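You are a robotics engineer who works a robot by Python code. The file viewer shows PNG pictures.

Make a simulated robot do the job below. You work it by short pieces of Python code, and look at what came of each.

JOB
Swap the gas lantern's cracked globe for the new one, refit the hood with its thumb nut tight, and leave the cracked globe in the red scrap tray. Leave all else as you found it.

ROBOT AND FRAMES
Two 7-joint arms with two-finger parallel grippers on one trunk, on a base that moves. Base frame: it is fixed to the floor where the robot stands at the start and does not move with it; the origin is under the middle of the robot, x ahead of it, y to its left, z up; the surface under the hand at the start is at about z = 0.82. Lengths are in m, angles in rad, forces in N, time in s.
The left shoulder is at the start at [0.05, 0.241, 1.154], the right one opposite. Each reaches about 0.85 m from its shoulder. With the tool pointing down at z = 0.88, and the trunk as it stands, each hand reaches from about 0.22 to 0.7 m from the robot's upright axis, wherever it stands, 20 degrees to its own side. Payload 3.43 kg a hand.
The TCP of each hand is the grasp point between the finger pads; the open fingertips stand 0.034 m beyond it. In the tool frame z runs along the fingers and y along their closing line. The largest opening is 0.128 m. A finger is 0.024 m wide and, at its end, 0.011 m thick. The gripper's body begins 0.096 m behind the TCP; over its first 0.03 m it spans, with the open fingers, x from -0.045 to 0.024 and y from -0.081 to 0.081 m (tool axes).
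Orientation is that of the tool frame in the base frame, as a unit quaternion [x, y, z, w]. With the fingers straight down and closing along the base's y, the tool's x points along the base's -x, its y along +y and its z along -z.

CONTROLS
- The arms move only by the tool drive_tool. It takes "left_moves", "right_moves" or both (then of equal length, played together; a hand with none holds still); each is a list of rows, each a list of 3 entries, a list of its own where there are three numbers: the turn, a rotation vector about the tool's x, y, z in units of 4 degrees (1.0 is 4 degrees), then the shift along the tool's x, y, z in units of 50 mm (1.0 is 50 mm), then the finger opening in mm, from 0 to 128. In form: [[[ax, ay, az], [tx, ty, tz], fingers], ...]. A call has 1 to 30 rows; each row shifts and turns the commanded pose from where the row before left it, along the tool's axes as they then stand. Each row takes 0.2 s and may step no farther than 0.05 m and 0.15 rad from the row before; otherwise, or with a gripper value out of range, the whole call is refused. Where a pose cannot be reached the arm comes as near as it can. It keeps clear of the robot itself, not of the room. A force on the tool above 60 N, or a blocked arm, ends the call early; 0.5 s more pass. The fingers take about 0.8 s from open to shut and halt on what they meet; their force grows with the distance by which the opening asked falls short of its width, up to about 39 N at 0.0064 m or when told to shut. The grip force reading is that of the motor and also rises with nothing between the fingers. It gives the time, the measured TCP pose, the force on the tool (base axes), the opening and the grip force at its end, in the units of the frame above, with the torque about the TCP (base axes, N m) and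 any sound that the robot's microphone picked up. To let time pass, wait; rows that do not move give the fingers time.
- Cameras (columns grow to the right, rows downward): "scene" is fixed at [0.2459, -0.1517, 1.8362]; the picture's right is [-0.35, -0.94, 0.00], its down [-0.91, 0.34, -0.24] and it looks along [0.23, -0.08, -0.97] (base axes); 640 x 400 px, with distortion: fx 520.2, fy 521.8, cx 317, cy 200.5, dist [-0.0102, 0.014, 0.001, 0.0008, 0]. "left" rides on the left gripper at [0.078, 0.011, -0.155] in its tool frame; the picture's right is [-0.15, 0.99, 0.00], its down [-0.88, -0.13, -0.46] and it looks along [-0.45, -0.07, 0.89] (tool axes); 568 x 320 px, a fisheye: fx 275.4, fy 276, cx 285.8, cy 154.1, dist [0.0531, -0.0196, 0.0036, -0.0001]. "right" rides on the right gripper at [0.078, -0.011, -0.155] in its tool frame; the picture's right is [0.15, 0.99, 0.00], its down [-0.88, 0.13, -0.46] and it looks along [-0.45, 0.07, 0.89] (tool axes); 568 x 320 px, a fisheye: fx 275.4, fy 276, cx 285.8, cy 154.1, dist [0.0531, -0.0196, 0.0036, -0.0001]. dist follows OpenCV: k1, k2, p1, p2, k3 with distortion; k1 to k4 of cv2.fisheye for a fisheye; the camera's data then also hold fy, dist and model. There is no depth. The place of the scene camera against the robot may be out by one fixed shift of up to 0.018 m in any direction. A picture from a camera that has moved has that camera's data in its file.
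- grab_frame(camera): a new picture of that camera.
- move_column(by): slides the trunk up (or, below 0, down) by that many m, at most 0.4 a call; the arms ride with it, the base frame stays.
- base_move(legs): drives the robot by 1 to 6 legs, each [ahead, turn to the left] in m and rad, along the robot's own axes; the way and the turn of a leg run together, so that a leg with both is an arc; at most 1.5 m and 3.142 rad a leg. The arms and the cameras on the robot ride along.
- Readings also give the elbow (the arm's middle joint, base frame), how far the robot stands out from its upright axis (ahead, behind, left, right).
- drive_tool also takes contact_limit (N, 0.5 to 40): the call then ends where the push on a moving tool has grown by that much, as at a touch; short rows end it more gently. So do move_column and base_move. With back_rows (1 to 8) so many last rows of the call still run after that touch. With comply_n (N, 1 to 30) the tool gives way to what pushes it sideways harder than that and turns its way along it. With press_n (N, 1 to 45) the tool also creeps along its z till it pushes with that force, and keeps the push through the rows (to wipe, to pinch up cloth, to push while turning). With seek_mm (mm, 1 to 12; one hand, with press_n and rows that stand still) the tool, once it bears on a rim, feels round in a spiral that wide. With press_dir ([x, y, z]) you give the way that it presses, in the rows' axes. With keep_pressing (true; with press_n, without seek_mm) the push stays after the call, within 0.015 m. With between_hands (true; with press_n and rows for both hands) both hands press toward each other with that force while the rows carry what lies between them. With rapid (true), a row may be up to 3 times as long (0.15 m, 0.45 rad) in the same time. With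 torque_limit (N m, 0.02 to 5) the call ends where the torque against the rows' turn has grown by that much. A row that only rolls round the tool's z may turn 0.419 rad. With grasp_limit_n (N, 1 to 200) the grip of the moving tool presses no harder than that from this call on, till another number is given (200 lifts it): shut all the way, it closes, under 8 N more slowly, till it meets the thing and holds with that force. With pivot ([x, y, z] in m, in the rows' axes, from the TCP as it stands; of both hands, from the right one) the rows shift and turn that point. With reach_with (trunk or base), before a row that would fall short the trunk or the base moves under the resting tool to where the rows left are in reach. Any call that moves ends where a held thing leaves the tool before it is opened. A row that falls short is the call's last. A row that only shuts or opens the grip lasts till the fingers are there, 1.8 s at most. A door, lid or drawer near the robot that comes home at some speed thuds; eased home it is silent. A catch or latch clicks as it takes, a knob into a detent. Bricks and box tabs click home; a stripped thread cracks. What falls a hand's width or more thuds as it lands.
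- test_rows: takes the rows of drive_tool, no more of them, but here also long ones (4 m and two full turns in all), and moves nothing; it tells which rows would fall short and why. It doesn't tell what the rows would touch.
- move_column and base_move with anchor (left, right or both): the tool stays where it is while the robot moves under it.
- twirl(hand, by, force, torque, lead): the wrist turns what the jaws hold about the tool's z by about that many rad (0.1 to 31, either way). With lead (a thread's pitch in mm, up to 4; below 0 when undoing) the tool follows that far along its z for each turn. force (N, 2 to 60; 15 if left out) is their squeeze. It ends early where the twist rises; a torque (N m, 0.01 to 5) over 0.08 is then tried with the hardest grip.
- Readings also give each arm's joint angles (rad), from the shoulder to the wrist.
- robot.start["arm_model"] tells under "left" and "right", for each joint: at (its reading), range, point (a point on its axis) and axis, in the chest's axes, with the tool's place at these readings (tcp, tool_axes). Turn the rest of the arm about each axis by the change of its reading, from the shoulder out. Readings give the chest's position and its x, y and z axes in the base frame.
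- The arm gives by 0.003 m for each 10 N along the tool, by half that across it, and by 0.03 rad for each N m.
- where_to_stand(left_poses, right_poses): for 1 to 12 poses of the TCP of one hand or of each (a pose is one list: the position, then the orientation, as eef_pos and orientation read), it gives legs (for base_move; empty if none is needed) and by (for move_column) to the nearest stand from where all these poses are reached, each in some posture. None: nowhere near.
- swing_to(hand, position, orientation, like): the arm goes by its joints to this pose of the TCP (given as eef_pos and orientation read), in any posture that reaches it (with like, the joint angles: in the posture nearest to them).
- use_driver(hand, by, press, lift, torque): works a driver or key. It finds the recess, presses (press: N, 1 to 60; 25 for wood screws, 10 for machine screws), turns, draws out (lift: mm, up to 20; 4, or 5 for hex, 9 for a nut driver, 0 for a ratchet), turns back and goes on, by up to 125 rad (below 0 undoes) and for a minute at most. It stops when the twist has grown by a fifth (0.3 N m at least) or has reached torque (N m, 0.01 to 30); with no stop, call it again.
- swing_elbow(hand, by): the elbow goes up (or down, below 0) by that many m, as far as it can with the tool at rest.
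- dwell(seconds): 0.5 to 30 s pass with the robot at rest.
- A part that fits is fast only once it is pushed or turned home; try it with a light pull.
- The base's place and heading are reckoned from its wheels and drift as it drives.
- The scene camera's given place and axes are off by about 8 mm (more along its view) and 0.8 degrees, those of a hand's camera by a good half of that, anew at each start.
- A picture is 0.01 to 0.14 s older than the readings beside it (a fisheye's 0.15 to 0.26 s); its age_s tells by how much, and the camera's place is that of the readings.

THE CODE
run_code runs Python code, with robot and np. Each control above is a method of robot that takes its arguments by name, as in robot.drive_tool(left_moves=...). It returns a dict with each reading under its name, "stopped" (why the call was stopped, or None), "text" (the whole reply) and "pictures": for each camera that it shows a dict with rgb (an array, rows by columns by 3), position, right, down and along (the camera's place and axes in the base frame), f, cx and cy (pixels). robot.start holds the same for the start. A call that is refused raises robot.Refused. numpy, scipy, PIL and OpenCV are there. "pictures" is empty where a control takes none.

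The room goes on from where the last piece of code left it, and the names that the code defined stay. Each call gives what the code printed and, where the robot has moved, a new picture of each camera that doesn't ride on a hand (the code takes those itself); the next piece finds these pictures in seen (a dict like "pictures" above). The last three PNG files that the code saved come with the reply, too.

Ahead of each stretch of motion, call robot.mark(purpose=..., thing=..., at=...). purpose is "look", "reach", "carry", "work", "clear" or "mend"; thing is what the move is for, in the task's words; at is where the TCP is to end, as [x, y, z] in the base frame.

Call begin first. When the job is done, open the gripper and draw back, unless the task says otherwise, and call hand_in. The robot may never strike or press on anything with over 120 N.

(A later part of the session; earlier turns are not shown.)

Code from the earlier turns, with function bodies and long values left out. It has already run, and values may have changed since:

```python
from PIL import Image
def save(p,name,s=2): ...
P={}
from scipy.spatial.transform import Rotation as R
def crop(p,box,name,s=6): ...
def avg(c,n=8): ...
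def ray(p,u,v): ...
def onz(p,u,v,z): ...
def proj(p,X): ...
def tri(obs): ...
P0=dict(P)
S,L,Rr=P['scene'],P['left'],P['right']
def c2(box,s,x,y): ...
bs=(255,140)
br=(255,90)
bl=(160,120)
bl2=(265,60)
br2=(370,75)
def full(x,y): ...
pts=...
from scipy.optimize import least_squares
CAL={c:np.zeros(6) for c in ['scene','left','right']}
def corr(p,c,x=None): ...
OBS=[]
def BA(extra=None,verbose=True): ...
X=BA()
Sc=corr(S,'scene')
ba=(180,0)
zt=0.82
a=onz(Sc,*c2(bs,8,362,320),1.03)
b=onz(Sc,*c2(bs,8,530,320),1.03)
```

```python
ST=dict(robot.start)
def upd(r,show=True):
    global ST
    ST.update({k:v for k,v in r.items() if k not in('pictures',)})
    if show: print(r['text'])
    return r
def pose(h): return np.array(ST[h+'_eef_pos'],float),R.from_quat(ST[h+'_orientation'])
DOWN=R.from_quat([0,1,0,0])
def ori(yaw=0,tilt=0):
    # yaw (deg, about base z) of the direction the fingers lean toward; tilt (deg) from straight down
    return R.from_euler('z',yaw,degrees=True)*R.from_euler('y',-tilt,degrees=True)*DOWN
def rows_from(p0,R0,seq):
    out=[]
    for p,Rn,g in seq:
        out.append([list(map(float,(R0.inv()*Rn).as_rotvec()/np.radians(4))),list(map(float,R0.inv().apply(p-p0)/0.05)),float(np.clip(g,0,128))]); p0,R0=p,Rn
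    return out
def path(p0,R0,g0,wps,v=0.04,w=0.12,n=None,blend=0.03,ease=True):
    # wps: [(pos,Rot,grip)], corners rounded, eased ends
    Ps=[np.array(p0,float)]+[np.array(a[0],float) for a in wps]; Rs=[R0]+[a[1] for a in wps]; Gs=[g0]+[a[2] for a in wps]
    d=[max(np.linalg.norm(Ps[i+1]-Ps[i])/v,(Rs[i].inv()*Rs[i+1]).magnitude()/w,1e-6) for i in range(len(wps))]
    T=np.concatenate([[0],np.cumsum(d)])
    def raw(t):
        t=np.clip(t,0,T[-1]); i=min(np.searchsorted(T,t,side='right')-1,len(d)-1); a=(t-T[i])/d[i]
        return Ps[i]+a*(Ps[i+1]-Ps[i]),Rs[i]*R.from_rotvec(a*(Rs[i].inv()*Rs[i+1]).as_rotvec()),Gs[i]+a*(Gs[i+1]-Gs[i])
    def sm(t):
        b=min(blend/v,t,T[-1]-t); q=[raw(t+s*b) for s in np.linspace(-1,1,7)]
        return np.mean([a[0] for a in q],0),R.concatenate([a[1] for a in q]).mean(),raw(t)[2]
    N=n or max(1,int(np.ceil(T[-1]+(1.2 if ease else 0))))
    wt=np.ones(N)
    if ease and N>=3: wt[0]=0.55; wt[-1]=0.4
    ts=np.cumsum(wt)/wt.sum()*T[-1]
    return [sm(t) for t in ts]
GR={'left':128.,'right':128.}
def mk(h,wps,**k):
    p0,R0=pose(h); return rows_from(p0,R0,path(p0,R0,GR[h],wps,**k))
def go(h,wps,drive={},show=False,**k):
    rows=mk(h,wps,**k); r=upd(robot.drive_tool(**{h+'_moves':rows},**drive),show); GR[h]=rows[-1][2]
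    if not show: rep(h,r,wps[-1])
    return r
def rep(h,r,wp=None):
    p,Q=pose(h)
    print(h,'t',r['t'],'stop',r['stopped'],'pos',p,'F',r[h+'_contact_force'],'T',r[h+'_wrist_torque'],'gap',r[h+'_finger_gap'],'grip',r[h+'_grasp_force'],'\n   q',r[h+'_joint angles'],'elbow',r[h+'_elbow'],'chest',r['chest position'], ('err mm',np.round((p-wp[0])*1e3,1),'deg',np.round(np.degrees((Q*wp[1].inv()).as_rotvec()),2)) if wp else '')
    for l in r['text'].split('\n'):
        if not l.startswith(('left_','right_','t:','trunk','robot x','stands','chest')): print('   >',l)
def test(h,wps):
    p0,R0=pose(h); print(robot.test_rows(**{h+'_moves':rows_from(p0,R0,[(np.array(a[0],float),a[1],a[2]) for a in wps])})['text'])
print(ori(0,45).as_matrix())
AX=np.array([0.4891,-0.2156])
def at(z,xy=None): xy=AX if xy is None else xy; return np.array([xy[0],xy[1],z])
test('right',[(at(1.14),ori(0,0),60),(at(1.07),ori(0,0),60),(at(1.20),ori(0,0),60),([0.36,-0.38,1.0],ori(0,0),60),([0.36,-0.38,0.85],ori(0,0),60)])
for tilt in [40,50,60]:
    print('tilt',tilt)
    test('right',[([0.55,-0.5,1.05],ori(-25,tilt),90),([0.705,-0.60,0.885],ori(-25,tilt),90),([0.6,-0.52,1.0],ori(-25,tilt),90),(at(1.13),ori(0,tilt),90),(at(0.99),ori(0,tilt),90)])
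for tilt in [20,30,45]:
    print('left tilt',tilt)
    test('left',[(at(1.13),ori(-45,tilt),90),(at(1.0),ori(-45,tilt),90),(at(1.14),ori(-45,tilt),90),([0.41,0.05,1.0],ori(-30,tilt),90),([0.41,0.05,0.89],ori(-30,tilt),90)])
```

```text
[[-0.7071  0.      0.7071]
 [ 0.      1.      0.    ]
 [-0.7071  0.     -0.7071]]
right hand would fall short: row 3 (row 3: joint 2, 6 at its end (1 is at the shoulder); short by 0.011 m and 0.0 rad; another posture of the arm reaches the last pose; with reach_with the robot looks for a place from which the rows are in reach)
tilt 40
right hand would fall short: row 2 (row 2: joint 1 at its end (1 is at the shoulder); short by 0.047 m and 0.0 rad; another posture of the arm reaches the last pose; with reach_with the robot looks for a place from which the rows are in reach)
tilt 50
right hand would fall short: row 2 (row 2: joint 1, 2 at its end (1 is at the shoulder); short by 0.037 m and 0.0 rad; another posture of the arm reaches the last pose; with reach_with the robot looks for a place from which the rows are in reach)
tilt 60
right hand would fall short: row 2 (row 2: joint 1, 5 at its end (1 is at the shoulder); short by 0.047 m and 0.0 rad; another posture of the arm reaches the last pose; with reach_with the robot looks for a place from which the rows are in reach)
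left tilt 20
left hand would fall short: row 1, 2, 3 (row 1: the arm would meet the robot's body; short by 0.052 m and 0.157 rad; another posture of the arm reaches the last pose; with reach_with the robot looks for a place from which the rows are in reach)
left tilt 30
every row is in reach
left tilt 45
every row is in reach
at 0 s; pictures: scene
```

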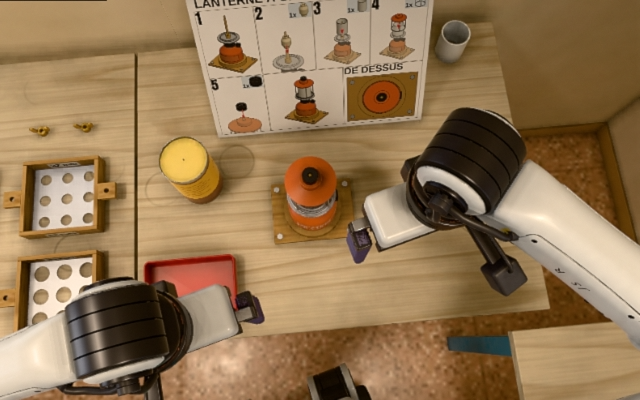

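```python
AM=robot.start['arm_model']
def fk(h,q,chest=np.array([0,0,1.1541]),allp=False):
    m=AM[h]; Rm=np.eye(3); t=np.zeros(3); pts_=[]
    for i in range(7):
        a=np.array(m['axis'][i]);a=a/np.linalg.norm(a);p=np.array(m['point'][i])
        pts_.append(Rm@p+t+chest)
        Ri=R.from_rotvec(a*(q[i]-m['at'][i])).as_matrix()
        t=Rm@(p-Ri@p)+t; Rm=Rm@Ri
    P_=Rm@np.array(m['tcp'])+t+chest; O=R.from_matrix(Rm@np.array(m['tool_axes']).T)
    return (P_,O,pts_) if allp else (P_,O)
def ik(h,p,O,q0,chest=np.array([0,0,1.1541]),wq=0.002,ez=None):
    rg=np.array(AM[h]['range'])
    def f(q):
        P_,O_,pp=fk(h,q,chest,True)
        r=[(P_-p)*3,(O_*O.inv()).as_rotvec(),wq*(q-q0)]
        if ez is not None: r.append([(pp[3][2]-ez)*0.1])
        return np.concatenate(r)
    s=least_squares(f,np.clip(q0,rg[:,0]+.021,rg[:,1]-.021),bounds=(rg[:,0]+.02,rg[:,1]-.02))
    P_,O_,pp=fk(h,s.x,chest,True)
    return s.x,np.linalg.norm(P_-p),(O_*O.inv()).magnitude(),pp[3]
rng=np.random.default_rng(0)
def allik(h,p,O,chest=np.array([0,0,1.1541]),n=25):
    rg=np.array(AM[h]['range']);out=[]
    for i in range(n):
        q,e,a,el=ik(h,np.array(p),O,rng.uniform(rg[:,0],rg[:,1]),chest,wq=0.0005)
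        if e<0.002 and a<0.01: out.append((q,el))
    out.sort(key=lambda a:a[0][0])
    for q,el in out: print('  ',np.round(q,2),np.round(el,3))
print('nut');allik('right',at(1.07),ori(0,0))
print('hood up');allik('right',at(1.20),ori(0,0))
print('globe50');allik('right',[0.705,-0.60,0.885],ori(-25,50))
print('globe60');allik('right',[0.705,-0.60,0.885],ori(-25,60))
```

```text
nut
   [-1.07  2.46  1.33  1.54  1.95 -1.66  0.83] [ 0.274 -0.422  1.271]
   [-0.95  2.49  1.15  1.54 -1.09  1.57 -2.36] [ 0.264 -0.415  1.297]
   [-0.83  2.54  0.96  1.54 -0.97  1.47 -2.42] [ 0.254 -0.402  1.325]
   [-0.83  2.55  0.95  1.54  2.17 -1.47  0.72] [ 0.254 -0.402  1.325]
   [ 1.66  0.67 -1.21  1.54 -1.51  1.99 -2.24] [ 0.304 -0.418  1.184]
   [ 1.66  0.67 -1.21  1.54  1.63 -1.99  0.9 ] [ 0.304 -0.418  1.184]
   [ 1.66  0.67 -1.21  1.54  1.63 -1.99  0.9 ] [ 0.304 -0.418  1.184]
   [ 1.66  0.67 -1.21  1.54  1.63 -1.99  0.9 ] [ 0.304 -0.418  1.184]
   [ 1.66  0.67 -1.21  1.54  1.63 -1.99  0.9 ] [ 0.304 -0.418  1.184]
hood up
   [ 2.17  0.55 -1.61  1.22 -1.16  1.99 -2.39] [ 0.278 -0.387  1.307]
   [ 2.17  0.55 -1.61  1.22 -1.16  1.99 -2.39] [ 0.278 -0.387  1.307]
   [ 2.17  0.55 -1.61  1.22  1.98 -1.99  0.75] [ 0.278 -0.387  1.307]
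   [ 2.17  0.55 -1.61  1.22  1.98 -1.99  0.75] [ 0.278 -0.387  1.307]
   [ 2.19  0.55 -1.65  1.22 -1.14  1.97 -2.4 ] [ 0.275 -0.386  1.312]
   [ 2.41  0.49 -2.06  1.22  2.26 -1.79  0.62] [ 0.245 -0.372  1.358]
globe50
   [ 0.89  0.59 -0.09  0.79  0.35 -0.86  0.11] [ 0.263 -0.412  1.007]
   [ 0.9   0.63 -0.18  0.79  0.41 -0.85  0.15] [ 0.26  -0.42   1.011]
   [ 0.9   0.46  0.23  0.79  0.14 -0.89 -0.06] [ 0.278 -0.383  0.998]
   [ 0.91  0.43  0.29  0.79  0.1  -0.9  -0.1 ] [ 0.282 -0.377  0.998]
   [ 0.93  0.39  0.4   0.79  0.02 -0.9  -0.16] [ 0.288 -0.367  0.998]
   [ 0.94  0.37  0.46  0.79 -0.02 -0.9  -0.19] [ 0.291 -0.361  0.999]
   [ 0.95  0.35  0.51  0.79 -0.06 -0.9  -0.22] [ 0.294 -0.356  1.   ]
   [ 0.96  0.33  0.54  0.79 -0.08 -0.9  -0.24] [ 0.296 -0.353  1.001]
   [ 1.04  0.82 -0.82  0.79  0.76 -0.72  0.42] [ 0.248 -0.458  1.052]
   [ 1.13  0.17  1.09  0.79 -0.46 -0.83 -0.55] [ 0.328 -0.312  1.034]
   [1.17 0.15 1.19 0.79 2.61 0.81 2.54] [ 0.333 -0.307  1.043]
   [ 1.23  0.89 -1.34  0.79  1.   -0.6   0.58] [ 0.25  -0.47   1.089]
   [1.27 0.13 1.43 0.79 2.44 0.75 2.41] [ 0.343 -0.3    1.067]
   [ 1.51  0.88 -1.98  0.79 -1.84  0.44 -2.41] [ 0.262 -0.467  1.133]
   [1.57 0.19 2.14 0.79 1.94 0.49 2.1 ] [ 0.351 -0.316  1.144]
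   [ 1.69  0.78 -2.48  0.79  1.63 -0.28  0.78] [ 0.279 -0.451  1.165]
   [ 1.7   0.77 -2.55  0.79 -1.45  0.26 -2.37] [ 0.282 -0.448  1.168]
globe60
   [ 0.73  0.56  0.02  0.93  0.27 -0.69  0.15] [ 0.241 -0.406  0.972]
   [ 0.73  0.6  -0.05  0.93 -2.84  0.68 -2.94] [ 0.237 -0.414  0.976]
   [ 0.87  0.85 -0.7   0.93  0.5  -0.57  0.64] [ 0.224 -0.465  1.026]
   [ 0.89  0.86 -0.76  0.93  0.51 -0.56  0.67] [ 0.224 -0.467  1.031]
   [ 0.92  0.88 -0.84  0.93  0.53 -0.55  0.72] [ 0.224 -0.471  1.038]
   [ 1.16  0.06  1.36  0.93 -0.33 -0.67 -0.93] [ 0.334 -0.279  1.033]
   [ 1.21  0.96 -1.48  0.93 -2.53  0.44 -2.06] [ 0.233 -0.483  1.088]
   [ 1.24  0.05  1.52  0.93 -0.39 -0.64 -1.06] [ 0.342 -0.277  1.053]
   [ 1.33  0.96 -1.7   0.93 -2.53  0.4  -1.93] [ 0.238 -0.483  1.105]
   [1.36 0.06 1.77 0.93 2.66 0.59 1.88] [ 0.351 -0.279  1.085]
   [ 1.39  0.95 -1.84  0.93  0.61 -0.38  1.3 ] [ 0.242 -0.482  1.114]
   [ 1.39  0.95 -1.84  0.93 -2.53  0.38 -1.84] [ 0.242 -0.482  1.114]
   [ 1.42  0.08  1.9   0.93 -0.52 -0.55 -1.37] [ 0.353 -0.284  1.103]
   [ 1.47  0.93 -2.    0.93 -2.54  0.35 -1.73] [ 0.247 -0.479  1.126]
   [ 1.47  0.93 -2.    0.93 -2.54  0.35 -1.73] [ 0.247 -0.479  1.126]
   [ 1.49  0.93 -2.03  0.93  0.6  -0.34  1.44] [ 0.249 -0.479  1.128]
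   [ 1.55  0.91 -2.17  0.93  0.58 -0.32  1.56] [ 0.254 -0.475  1.138]
   [ 1.69  0.28  2.55  0.93 -0.61 -0.36 -2.03] [ 0.345 -0.337  1.172]
   [ 1.69  0.81 -2.55  0.93 -2.7   0.25 -1.16] [ 0.272 -0.459  1.164]
at 0 s; pictures: none, as the robot has not moved
```

```python
ch=np.array([0,0,1.1541+0.06])
def fam(h,p,O,q0,ch,ezs):
    for ez in ezs:
        q,e,a,el=ik(h,np.array(p),O,np.array(q0),ch,ez=ez); print('   ',ez,np.round(q,2),np.round(el,3),round(e,4),round(a,3))
for nm,p in [('nut',at(1.07)),('hover',at(1.14)),('up',at(1.19)),('hoodset',[0.36,-0.38,0.945]),('nutset',[0.33,-0.25,0.85])]:
    print(nm); fam('right',p,ori(0,0),[2.0,0.6,-1.6,1.5,-1.2,1.8,-2.4],ch,[1.2,1.25,1.3,1.35])
    print(' old');fam('right',p,ori(0,0),ST['right_joint angles'],ch,[1.25,1.3,1.35])
for t in [45,55,65]:
    print('globe',t); fam('right',[0.705,-0.60,0.875],ori(-28,t),[1.5,0.88,-1.98,0.79,-1.84,0.44,-2.41],ch,[1.1,1.15,1.2])
    print('globe at lantern',t); fam('right',at(0.99),ori(10,t),[1.5,0.88,-1.98,0.79,-1.84,0.44,-2.41],ch,[1.05,1.1,1.15,1.2])
print(robot.where_to_stand(right_poses=[list(at(1.07))+[0,1,0,0],list(at(1.19))+[0,1,0,0],[0.71,-0.6,0.89,0,1,0,0],[0.41,0.05,0.89,0,1,0,0]]))
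```

```text
nut
    1.2 [ 1.49  0.69 -1.17  1.62 -1.62  1.93 -2.23] [ 0.3   -0.425  1.203] 0.0 0.0
    1.25 [ 1.72  0.74 -1.49  1.62 -1.45  1.75 -2.24] [ 0.29  -0.434  1.251] 0.0 0.0
    1.3 [ 1.94  0.72 -1.81  1.62 -1.29  1.57 -2.28] [ 0.28  -0.432  1.299] 0.0 0.0
    1.35 [ 2.16  0.65 -2.12  1.62 -1.12  1.4  -2.34] [ 0.269 -0.416  1.348] 0.0 0.0
 old
    1.25 [-1.13  2.43  1.24  1.62 -1.24  1.52 -2.29] [ 0.277 -0.429  1.314] 0.0 0.0
    1.3 [-1.13  2.43  1.24  1.62 -1.24  1.52 -2.29] [ 0.277 -0.429  1.314] 0.0 0.0
    1.35 [-0.96  2.5   0.99  1.62 -1.1   1.39 -2.35] [ 0.268 -0.414  1.352] 0.0 0.0
hover
    1.2 [ 1.7   0.66 -1.23  1.53 -1.48  1.99 -2.24] [ 0.303 -0.417  1.253] 0.0001 0.0
    1.25 [ 1.7   0.66 -1.23  1.53 -1.48  1.99 -2.24] [ 0.303 -0.417  1.253] 0.0 0.0
    1.3 [ 1.92  0.69 -1.57  1.53 -1.31  1.81 -2.28] [ 0.286 -0.424  1.3  ] 0.0 0.0
    1.35 [ 2.15  0.66 -1.9   1.53 -1.13  1.63 -2.34] [ 0.268 -0.417  1.349] 0.0 0.0
 old
    1.25 [-1.13  2.45  1.44  1.53 -1.24  1.74 -2.3 ] [ 0.279 -0.423  1.319] 0.0 0.0
    1.3 [-1.13  2.45  1.44  1.53 -1.24  1.74 -2.3 ] [ 0.279 -0.423  1.319] 0.0 0.0
    1.35 [-0.97  2.48  1.2   1.53 -1.11  1.62 -2.35] [ 0.266 -0.416  1.354] 0.0 0.0
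up
    1.2 [ 1.89  0.64 -1.37  1.42 -1.35  1.99 -2.28] [ 0.296 -0.409  1.301] 0.0001 0.0
    1.25 [ 1.89  0.64 -1.37  1.42 -1.35  1.99 -2.28] [ 0.296 -0.409  1.301] 0.0001 0.0
    1.3 [ 1.9   0.64 -1.38  1.42 -1.35  1.98 -2.28] [ 0.296 -0.41   1.301] 0.0 0.0
    1.35 [ 2.13  0.64 -1.74  1.42 -1.15  1.8  -2.35] [ 0.273 -0.41   1.349] 0.0 0.0
 old
    1.25 [-1.13  2.5   1.59  1.42 -1.25  1.89 -2.31] [ 0.285 -0.412  1.325] 0.0 0.0
    1.3 [-1.13  2.5   1.59  1.42 -1.25  1.89 -2.31] [ 0.285 -0.412  1.325] 0.0 0.0
    1.35 [-0.99  2.51  1.36  1.42 -1.13  1.78 -2.36] [ 0.27  -0.409  1.355] 0.0 0.0
hoodset
    1.2 [ 1.43  1.44 -1.53  2.09 -1.64  1.49 -2.49] [ 0.11  -0.546  1.206] 0.0 0.0
    1.25 [ 2.21  1.38 -2.38  2.09 -1.56  1.36 -2.48] [ 0.116 -0.543  1.245] 0.0 0.0
    1.3 [ 2.35  1.35 -2.55  2.09 -1.54  1.31 -2.49] [ 0.118 -0.541  1.258] 0.0001 0.0
    1.35 [ 2.35  1.35 -2.55  2.09 -1.54  1.31 -2.49] [ 0.118 -0.541  1.258] 0.0001 0.0
 old
    1.25 [-0.83  1.78  0.64  2.09 -1.55  1.33 -2.48] [ 0.117 -0.542  1.254] 0.0 0.0
    1.3 [-0.57  1.93  0.28  2.09 -1.45  1.15 -2.5 ] [ 0.128 -0.529  1.3  ] 0.0 0.0
    1.35 [-0.49  2.12  0.09  2.09 -1.32  0.96 -2.54] [ 0.144 -0.505  1.349] 0.0 0.0
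nutset
    1.2 [ 1.53  1.07 -2.02  2.22 -1.89  1.2  -1.93] [ 0.215 -0.504  1.199] 0.0 0.0
    1.25 [ 1.82  0.96 -2.36  2.22 -1.83  1.02 -1.87] [ 0.238 -0.486  1.248] 0.0 0.0
    1.3 [ 1.96  0.85 -2.55  2.22 -1.79  0.88 -1.83] [ 0.253 -0.467  1.28 ] 0.0 0.0
    1.35 [ 1.96  0.85 -2.55  2.22 -1.79  0.88 -1.83] [ 0.253 -0.467  1.28 ] 0.0001 0.0
 old
    1.25 [-1.13  2.34  0.53  2.22 -1.77  0.82 -1.81] [ 0.26  -0.456  1.294] 0.0 0.0
    1.3 [-1.11  2.37  0.5   2.22 -1.76  0.79 -1.8 ] [ 0.263 -0.451  1.299] 0.0 0.0
    1.35 [-1.01  2.55  0.33  2.22 -1.7   0.6  -1.75] [ 0.281 -0.41   1.336] 0.0 0.0
globe 45
    1.1 [ 1.13  0.67 -1.07  0.42 -2.16  0.59 -2.8 ] [ 0.285 -0.419  1.115] 0.0 0.0
    1.15 [ 1.33  0.68 -1.95  0.42 -1.47  0.43 -2.72] [ 0.294 -0.421  1.146] 0.0 0.0
    1.2 [ 1.43  0.61 -2.52  0.42 -0.87  0.33 -2.83] [ 0.306 -0.41   1.163] 0.0001 0.0
globe at lantern 45
    1.05 [ 0.56  0.92 -0.64  2.32 -2.56  1.41 -2.33] [ 0.168 -0.48   1.055] 0.0 0.0
    1.1 [ 0.79  1.05 -0.93  2.32 -2.51  1.3  -2.17] [ 0.178 -0.502  1.105] 0.0 0.0
    1.15 [ 1.12  1.13 -1.3   2.32 -2.49  1.19 -2.02] [ 0.188 -0.513  1.154] 0.0 0.0
    1.2 [ 1.5   1.14 -1.72  2.32 -2.49  1.09 -1.88] [ 0.198 -0.514  1.201] 0.0 0.0
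globe 55
    1.1 [ 1.06  0.79 -1.26  0.66 -2.47  0.42 -2.26] [ 0.256 -0.447  1.107] 0.0 0.0
    1.15 [ 1.32  0.78 -1.99  0.66 -2.29  0.29 -1.87] [ 0.275 -0.445  1.148] 0.0 0.0
    1.2 [ 1.48  0.68 -2.55  0.66 -2.29  0.17 -1.42] [ 0.296 -0.427  1.174] 0.0 0.0
globe at lantern 55
    1.05 [ 0.41  0.99 -0.65  2.38 -2.8   1.21 -2.23] [ 0.138 -0.493  1.055] 0.0 0.0
    1.1 [ 0.69  1.12 -0.98  2.38 -2.8   1.14 -2.03] [ 0.155 -0.512  1.105] 0.0 0.0
    1.15 [ 1.08  1.18 -1.41  2.38 -2.82  1.09 -1.85] [ 0.172 -0.52   1.153] 0.0 0.0
    1.2 [ 1.43  1.18 -1.79  2.38 -2.84  1.04 -1.7 ] [ 0.185 -0.52   1.19 ] 0.0001 0.0
globe 65
    1.1 [ 0.84  0.7  -0.69  0.65 -2.84  0.31 -2.37] [ 0.242 -0.432  1.062] 0.0087 0.045
    1.15 [ 0.85  0.72 -0.75  0.65 -2.84  0.31 -2.32] [ 0.243 -0.434  1.065] 0.0088 0.045
    1.2 [ 0.87  0.73 -0.8   0.65 -2.84  0.31 -2.27] [ 0.243 -0.436  1.069] 0.0088 0.045
globe at lantern 65
    1.05 [-0.08  0.36 -0.05  2.39 -2.84  1.11 -2.98] [ 0.047 -0.351  0.923] 0.0081 0.036
    1.1 [-0.08  0.37 -0.05  2.39 -2.84  1.11 -2.98] [ 0.047 -0.351  0.924] 0.0081 0.036
    1.15 [-0.08  0.37 -0.05  2.39 -2.84  1.11 -2.98] [ 0.047 -0.351  0.924] 0.0081 0.036
    1.2 [-0.08  0.37 -0.05  2.39 -2.84  1.11 -2.98] [ 0.047 -0.351  0.924] 0.0081 0.036
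{'stopped': None, 'text': 'legs: [[0.0, -1.571], [0.225, 0.0], [0.0, 2.618]]\nby: 0.0', 'legs': [[0.0, -1.571], [0.225, 0.0], [0.0, 2.618]], 'by': 0.0, 'pictures': {}}
at 0 s; pictures: scene
```

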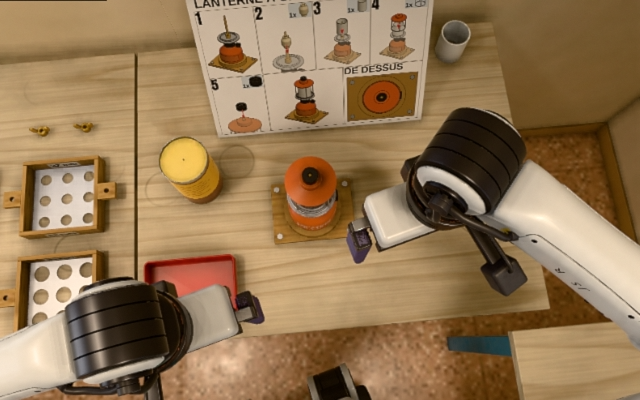

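```python
ch=np.array([0,0,1.1541+0.05])
q0=np.array(ST['right_joint angles'])
q1,e,a,el=ik('right',at(1.15),ori(0,0),np.array([2.0,0.67,-1.7,1.53,-1.25,1.75,-2.3]),ch,ez=1.32);print(q1,e,a,el)
for s in np.linspace(0,1,11):
    p,O,pp=fk('right',q0+s*(q1-q0),ch,True); print(round(s,1),p,O.apply([0,0,1]),pp[3],pp[5])
```

```text
[ 2.0518  0.6719 -1.7032  1.4885 -1.2088  1.7696 -2.3137] 8.724432599827645e-08 3.4755030438905706e-07 [ 0.2773 -0.4185  1.3198]
0.0 [ 0.3294 -0.2922  1.2823] [-0.0004 -0.001  -1.    ] [ 0.0849 -0.4457  1.4353] [ 0.3295 -0.2919  1.5183]
0.1 [ 0.3245 -0.3615  1.2825] [ 0.0898  0.1327 -0.9871] [ 0.043  -0.4849  1.3966] [ 0.3034 -0.3928  1.5155]
0.2 [ 0.3205 -0.4124  1.2607] [ 0.1556  0.2725 -0.9495] [ 0.02   -0.516   1.3458] [ 0.2838 -0.4767  1.4848]
0.3 [ 0.3268 -0.4381  1.2242] [ 0.1853  0.407  -0.8944] [ 0.0192 -0.5378  1.2911] [ 0.2831 -0.5341  1.4353]
0.4 [ 0.3465 -0.4363  1.1845] [ 0.1712  0.5209 -0.8363] [ 0.0403 -0.5494  1.2417] [ 0.3061 -0.5592  1.3819]
0.5 [ 0.3758 -0.4097  1.1517] [ 0.1152  0.5963 -0.7945] [ 0.0793 -0.5504  1.2056] [ 0.3486 -0.5504  1.3392]
0.6 [ 0.4075 -0.3656  1.1311] [ 0.0327  0.616  -0.7871] [ 0.1294 -0.5411  1.1887] [ 0.3998 -0.5109  1.3169]
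0.7 [ 0.435  -0.3139  1.1226] [-0.0486  0.5666 -0.8225] [ 0.1823 -0.522   1.194 ] [ 0.4465 -0.4475  1.3168]
0.8 [ 0.4561 -0.2657  1.1234] [-0.0956  0.4426 -0.8916] [ 0.2293 -0.4943  1.2206] [ 0.4787 -0.3701  1.3339]
0.9 [ 0.4728 -0.2309  1.1316] [-0.0817  0.2484 -0.9652] [ 0.2627 -0.4593  1.2647] [ 0.4921 -0.2894  1.3594]
1.0 [ 0.4891 -0.2156  1.15  ] [ 0. -0. -1.] [ 0.2773 -0.4185  1.3198] [ 0.4891 -0.2155  1.386 ]
at 0 s; pictures: none, as the robot has not moved
```

```python
robot.mark(purpose='reach',thing='thumb nut',at=list(at(1.07)))
r=upd(robot.move_column(by=0.05),False); rep('right',r)
P1={c:avg(c,4) for c in ['left','right']}
r=upd(robot.swing_to(hand='right',position=list(at(1.15)),orientation=[0,1,0,0],like=list(q1)),False); rep('right',r,(at(1.15),ori()))
P2={c:avg(c,6) for c in ['scene','left','right']}
save(P2['right'],'a.png',2.5); save(P2['left'],'b.png',2.5); save(P1['right'],'c.png',2.5)
```

```text
right t 1.2 stop None pos [ 0.3304 -0.293   1.2806] F [0.0, -0.8, 0.0] T [-0.02, 0.0, 0.0] gap 0.1281 grip 0.2 
   q [-0.08, 2.382, 0.653, 1.742, -0.656, 1.798, -2.539] elbow [0.082, -0.4444, 1.4337] chest [0.0005, 0.0, 1.2045] 
right t 6.1 stop None pos [ 0.4894 -0.2167  1.1505] F [-0.3, -1.0, 0.1] T [0.05, 0.03, 0.0] gap 0.1281 grip 0.2 
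   q [2.018, 0.674, -1.646, 1.485, -1.239, 1.801, -2.302] elbow [0.2788, -0.419, 1.3104] chest [0.0, 0.0002, 1.2033] ('err mm', array([ 0.3, -1.1,  0.5]), 'deg', array([-0.11,  0.  , -0.23]))
at 6 s; pictures: scene, a.png, b.png, c.png
```

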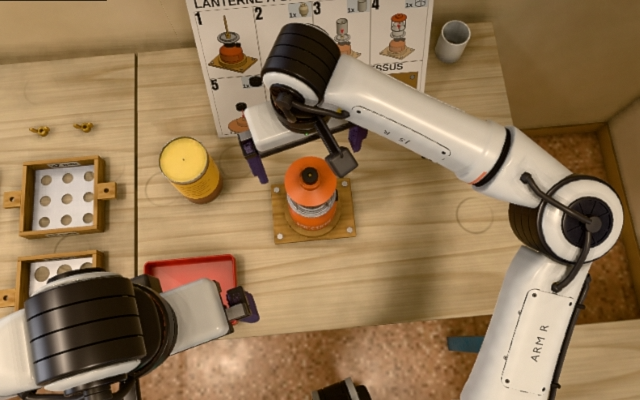

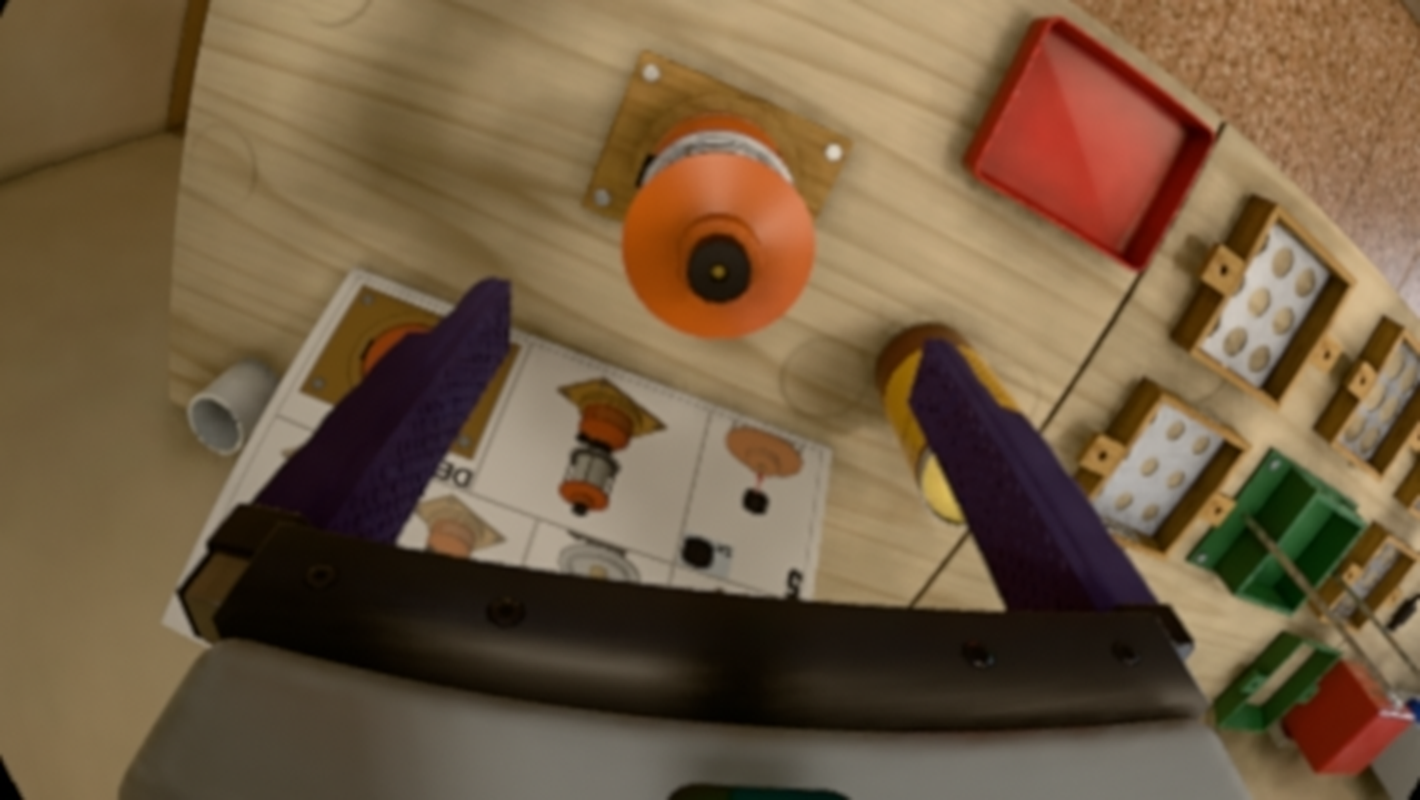

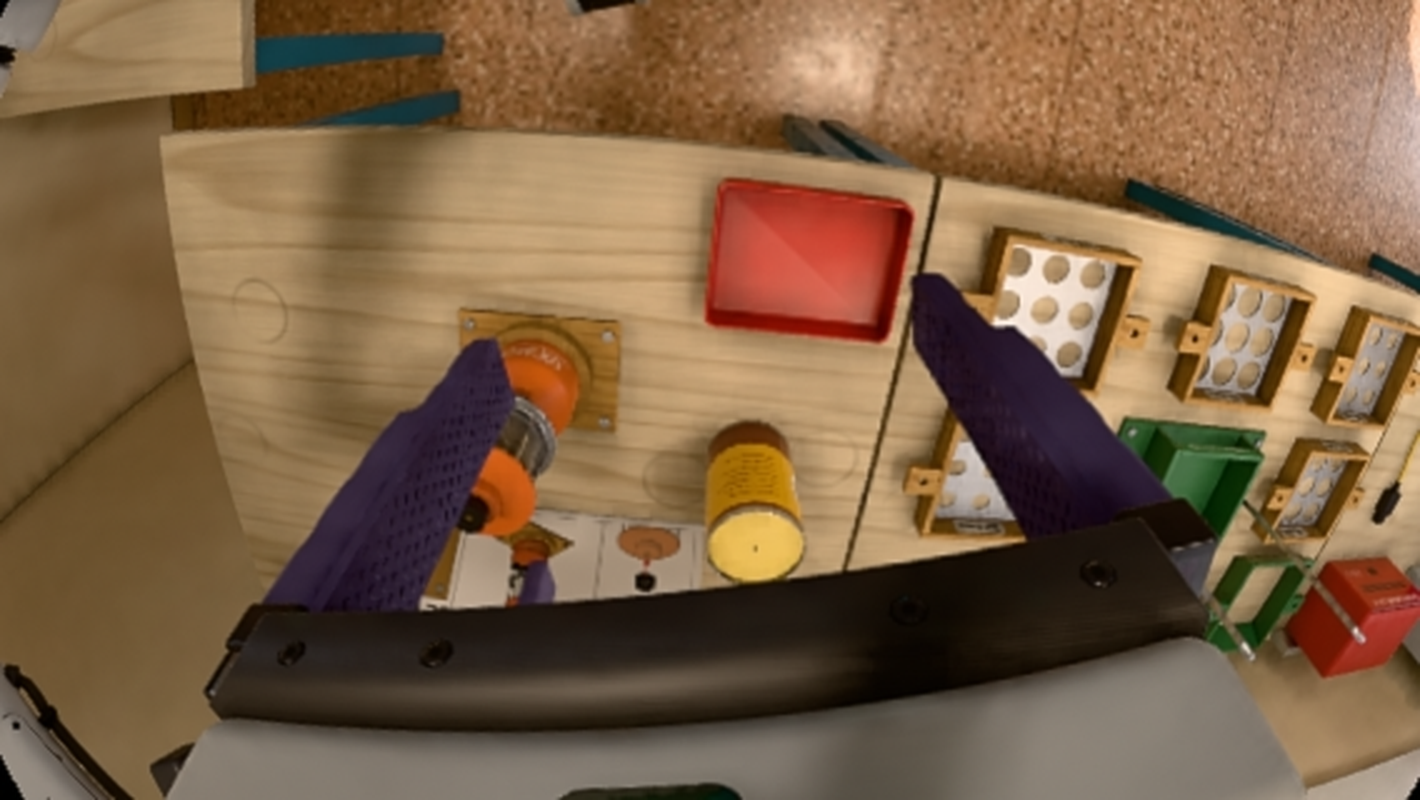

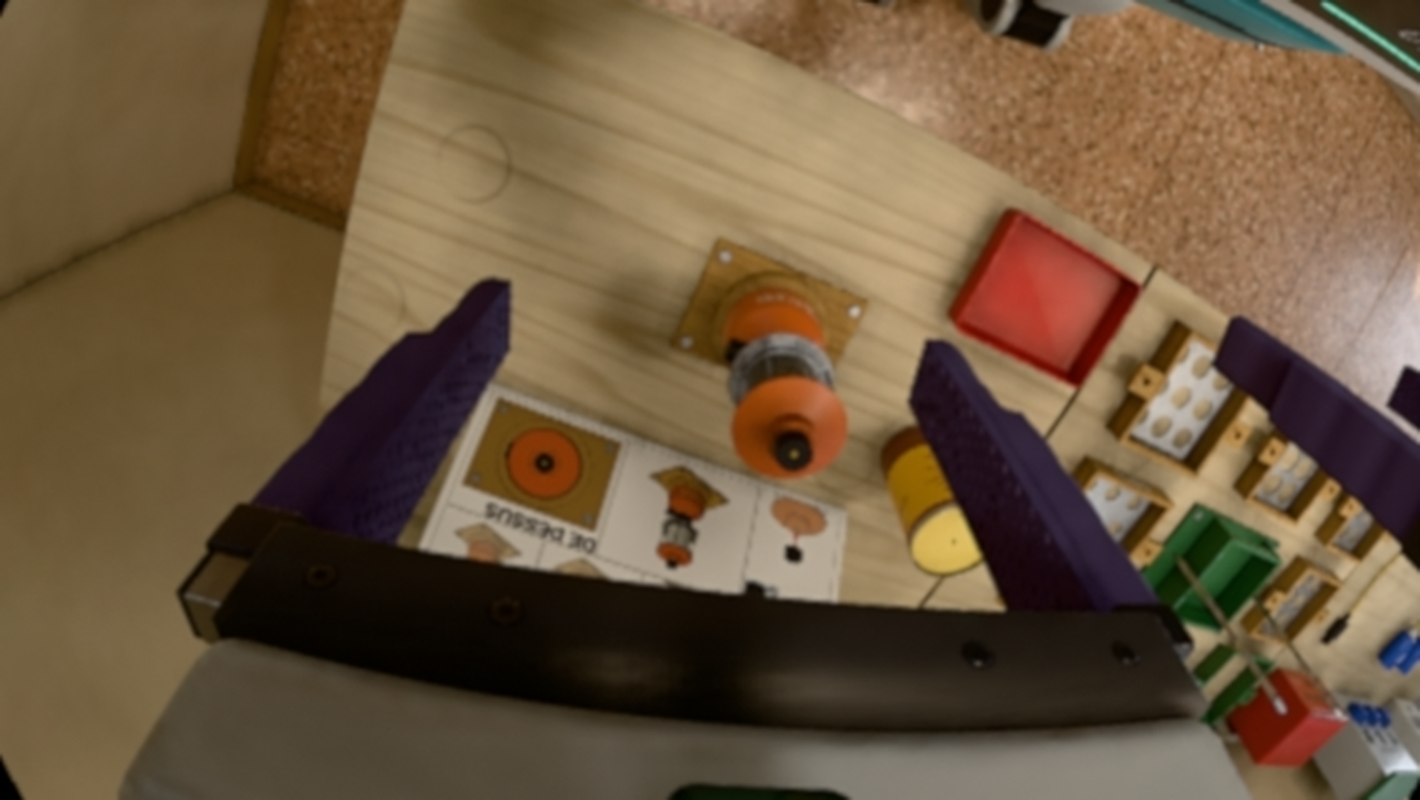

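```python
def blob(p,u,v,rad=3.5,ch=2):
    im=p['rgb'].astype(float); g=im[...,ch] if ch is not None else im.mean(2)
    yy,xx=np.mgrid[:g.shape[0],:g.shape[1]]
    for _ in range(6):
        d=np.hypot(xx-u,yy-v); bg=np.median(g[(d>rad)&(d<rad+1.5)]); w=np.clip(g-bg,0,None)*(d<=rad); w=np.clip(w-0.25*w.max(),0,None)
        u,v=(w*xx).sum()/w.sum(),(w*yy).sum()/w.sum()
    return u,v
OBS=[o for o in OBS if o[0] not in('rod','sNL','sNR','sFL','sFR')]
vis=[('scene',P2['scene'],['rod','sNL','sNR','sFL','sFR']),('left',P0['left'],['rod','sNL','sNR','sFL']),('left',P2['left'],['rod','sNL','sNR','sFL']),
('right',P0['right'],['rod','sNL','sNR','sFR']),('right',P1['right'],['rod','sNL','sNR','sFR']),('right',P2['right'],['rod','sNL','sNR','sFR'])]
for c,p,ks in vis:
    for k in ks:
        u0,v0=proj(corr(p,c),X[k])[0]; u,v=blob(p,u0,v0,2.8 if k=='rod' else 3.8,1 if k=='rod' else 2); print(c,k,np.round([u,v],2),np.round([u-u0,v-v0],2)); OBS.append((k,c,p,u,v,0.35))
OBS+=[('candle','left',P2['left'],*full(756,548),0.6),('candle','right',P1['right'],*full(954,541),0.6),
('seam','right',P2['right'],*full(1223,124),1),('seam','left',P2['left'],*full(938,176),1),('seam','right',P1['right'],*full(1156,266),1),
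('corner','left',P2['left'],*full(160,137),1),('tab','left',P2['left'],*full(1133,333),.8),('tab2','left',P2['left'],*full(924,481),.8),('tab2','right',P2['right'],*full(1102,455),.8)]
X=BA(extra=lambda X,C:list((X['rod'][:2]-np.mean([X[k][:2] for k in ['sNL','sNR','sFL','sFR']],0))/0.0005))
crop(P2['right'],(235,15,345,145),'a.png',8)
crop(P2['right'],(60,130,130,195),'b.png',12)
crop(P2['left'],(170,115,260,225),'c.png',9)
```

```text
scene rod [309.49 174.66] [0.09 0.04]
scene sNL [279.46 235.97] [-0.12  0.06]
scene sNR [349.18 229.53] [0.37 0.14]
scene sFL [276.01 189.39] [-0.09 -0.  ]
scene sFR [344.15 183.26] [0.02 0.1 ]
left rod [178.43 225.77] [-0.   -0.06]
left sNL [239.79 143.2 ] [0.32 0.05]
left sNR [180.39 137.81] [ 0.04 -0.1 ]
left sFL [238.82 179.52] [ 0.36 -0.03]
left rod [187.1  206.76] [-0.76 -0.23]
left sNL [242.66 134.31] [-0.4  0.2]
left sNR [187.12 129.22] [-0.57 -0.32]
left sFL [241.31 168.54] [-0.58 -0.23]
right rod [320.72 198.99] [0.21 0.03]
right sNL [345.6  132.16] [0.12 0.19]
right sNR [290.   108.52] [-0.03 -0.18]
right sFR [273.13 145.29] [-0.02  0.09]
right rod [317.25 181.26] [ 0.32 -1.29]
right sNL [341.57 124.28] [ 0.51 -0.57]
right sNR [289.74 102.11] [ 0.53 -0.88]
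right sFR [274.12 136.41] [ 0.62 -0.95]
right rod [286.97 108.14] [ 0.11 -0.55]
right sNL [333.1  60.5] [ 0.45 -0.03]
right sNR [260.03  28.45] [ 0.01 -0.95]
right sFR [240.39  78.49] [ 0.25 -0.68]
cost 24.151427585609134 {'scene': array([-0.0052, -0.0027,  0.0201,  0.0135, -0.0111, -0.0043]), 'left': array([ 0.0008,  0.0014, -0.0015, -0.0026,  0.0021,  0.0087]), 'right': array([-0.0006, -0.0018,  0.0001, -0.0026,  0.0009, -0.0016])}
candle [ 0.6169 -0.0257  0.9639] [(0.2, 0.3), (0.2, -0.2), (0.0, -0.3), (-0.2, 0.6)]
corner [ 0.1593 -0.5714  0.8106] [(-0.2, -0.8), (-0.4, -0.8), (-0.0, -0.3)]
rod [ 0.4886 -0.2146  1.0514] [(0.0, 0.1), (-0.3, -0.0), (0.4, 0.0), (0.0, -0.4), (-0.1, 0.7), (-0.0, 0.0)]
sFL [ 0.5512 -0.1611  0.827 ] [(0.0, 0.1), (-0.4, 0.0), (0.5, 0.1)]
sFR [ 0.5166 -0.2923  0.827 ] [(0.0, -0.0), (0.4, -0.6), (-0.3, 0.4), (-0.0, 0.1)]
sNL [ 0.4609 -0.1372  0.827 ] [(0.0, -0.1), (-0.3, 0.1), (0.4, -0.1), (0.2, -0.3), (-0.2, 0.3), (0.0, -0.1)]
sNR [ 0.426  -0.2682  0.827 ] [(0.0, 0.0), (-0.3, 0.0), (0.2, 0.2), (0.3, -0.4), (-0.3, 0.2), (0.1, 0.1)]
seam [0.3588 0.1847 0.8106] [(-0.1, -0.5), (0.3, 0.6), (0.1, -1.5), (0.7, 0.2), (-0.8, 0.7)]
tab [0.5227 0.378  0.8484] [(0.1, -0.1), (-0.3, 0.6), (0.3, -0.5)]
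tab2 [0.6575 0.1504 0.8503] [(-0.6, -0.3), (-0.4, 0.2), (-0.2, -0.3), (0.1, -0.1)]
trayFL [0.4934 0.1152 0.8495] [(0.3, -0.3), (0.9, 0.3), (-0.1, -0.2)]
trayFR [ 0.4526 -0.0414  0.85  ] [(-1.6, 0.1), (-1.0, 0.0), (-0.7, -0.5)]
at 6 s; pictures: a.png, b.png, c.png
```

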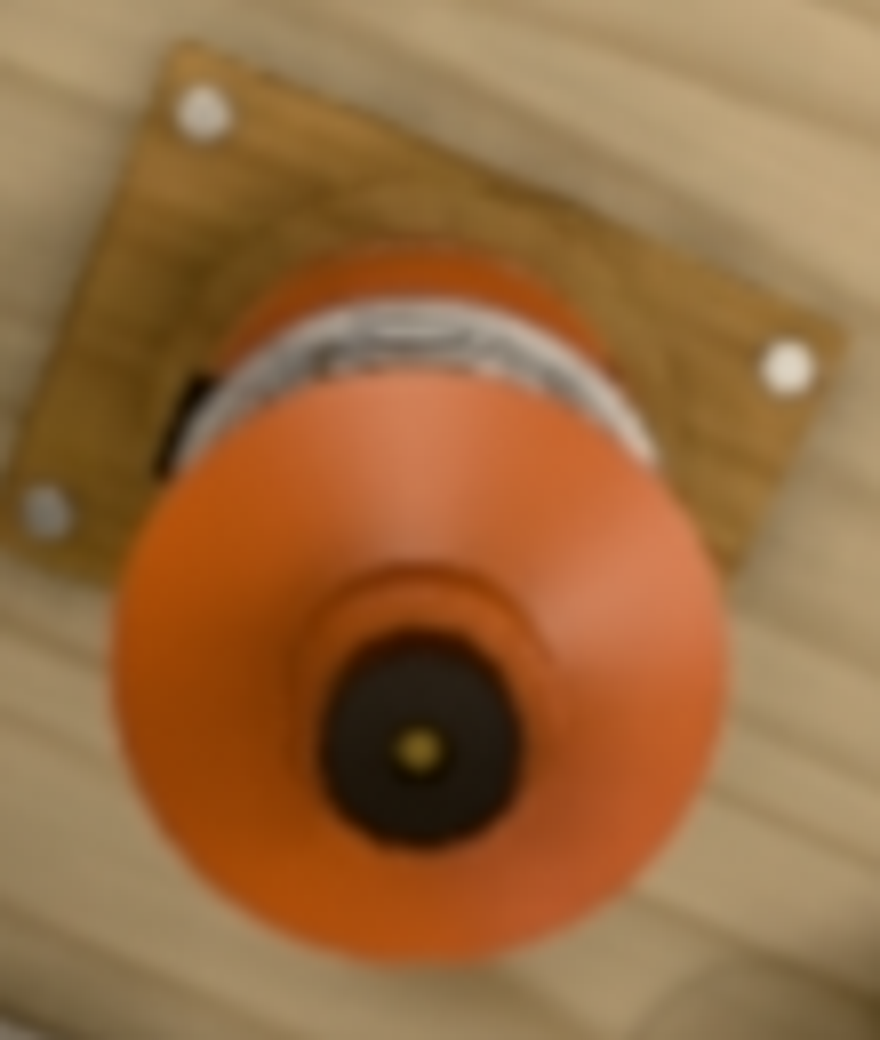

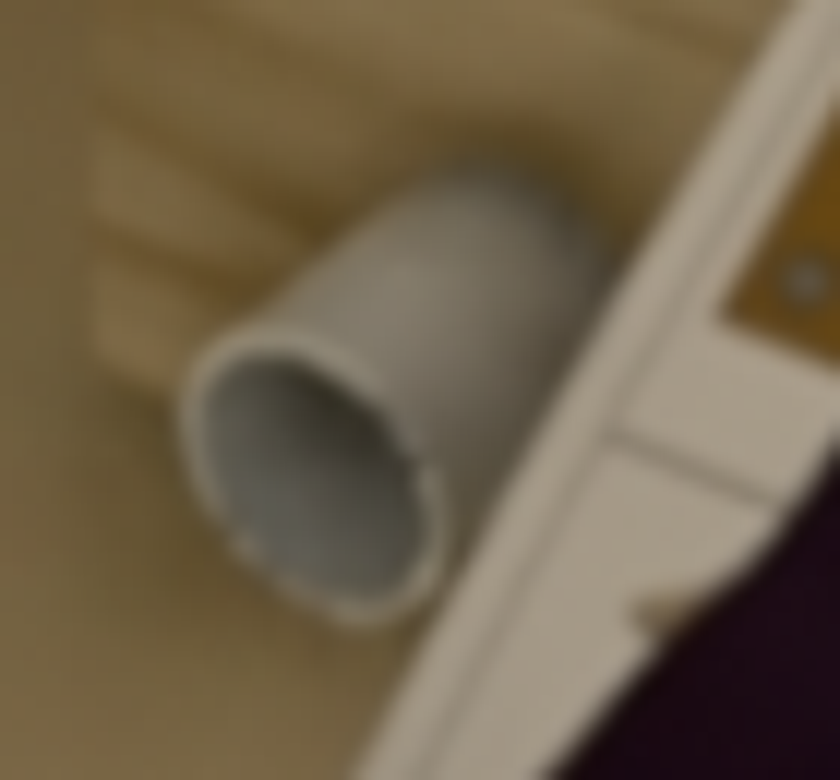

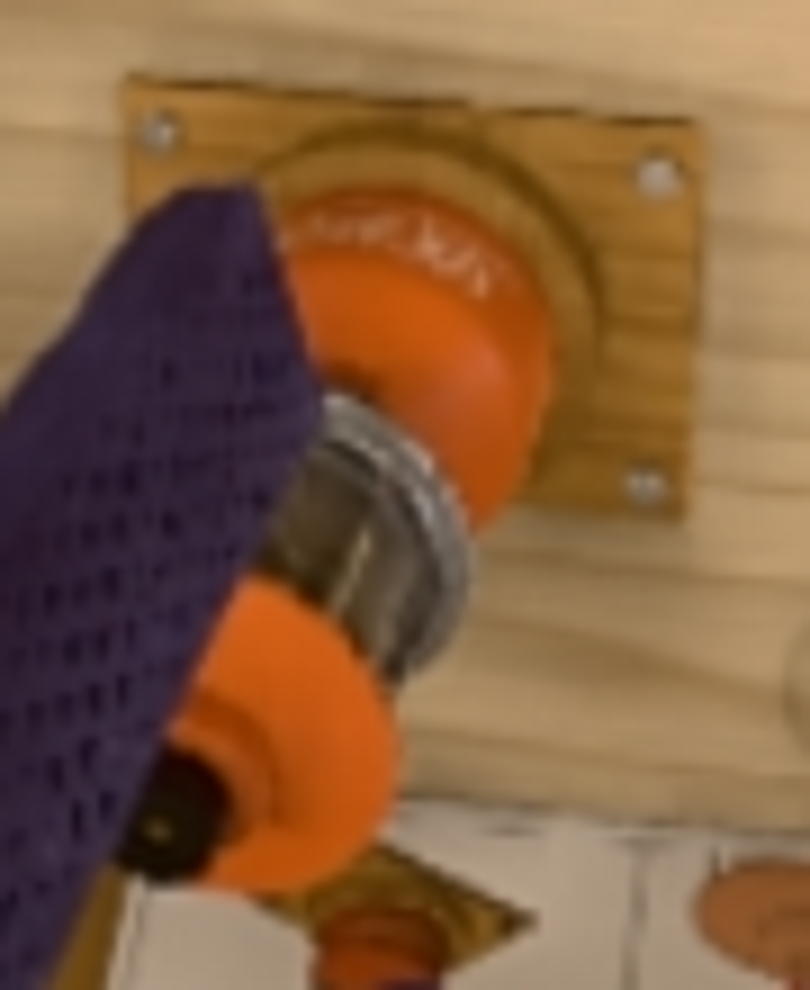

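```python
from PIL import ImageDraw
AX=X['rod'][:2].copy()
def circ(c,r,n=60):
    t=np.linspace(0,2*np.pi,n); return np.c_[c[0]+r*np.cos(t),c[1]+r*np.sin(t),np.full(n,c[2])]
def ov(p,c,circles,center,half,s=8,gain=1.0,gamma=1.0):
    q=corr(p,c); u,v=proj(q,center)[0]; box=(int(u-half),int(v-half),int(u-half)+2*half,int(v-half)+2*half)
    a=(np.clip(p['rgb']/255*gain,0,1)**gamma*255).astype(np.uint8)
    im=Image.fromarray(a).crop(box).resize((2*half*s,2*half*s),Image.BICUBIC); d=ImageDraw.Draw(im)
    cols=['cyan','lime','yellow','magenta','white','blue','red','orange']
    for i,(cc,r) in enumerate(circles):
        uv=(proj(q,circ(cc,r))-box[:2]+.5)*s
        for x,y in uv: d.ellipse([x-1,y-1,x+1,y+1],fill=cols[i%8])
    return im
def mont(ims,name,nc=None):
    nc=nc or len(ims); w=max(i.width for i in ims);h=max(i.height for i in ims); nr=-(-len(ims)//nc)
    M=Image.new('RGB',(w*nc,h*nr))
    for k,i in enumerate(ims): M.paste(i,((k%nc)*w,(k//nc)*h))
    M.save(name)
cs=[(at(1.051),0.012),(at(1.037),0.012),(at(1.037),0.0165),(at(1.025),0.0165),(at(1.010),0.0415)]
views=[('scene',P2['scene'],30,10),('right',P0['right'],30,10),('left',P0['left'],25,12),('left',P2['left'],25,12),('right',P1['right'],25,12),('right',P2['right'],43,7)]
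mont([ov(p,c,cs,at(1.025),h,s,1.2,0.7) for c,p,h,s in views],'a.png',3)
mont([ov(p,c,[],at(1.025),h,s,1.2,0.6) for c,p,h,s in views],'b.png',3)
```

```text
at 6 s; pictures: a.png, b.png
```

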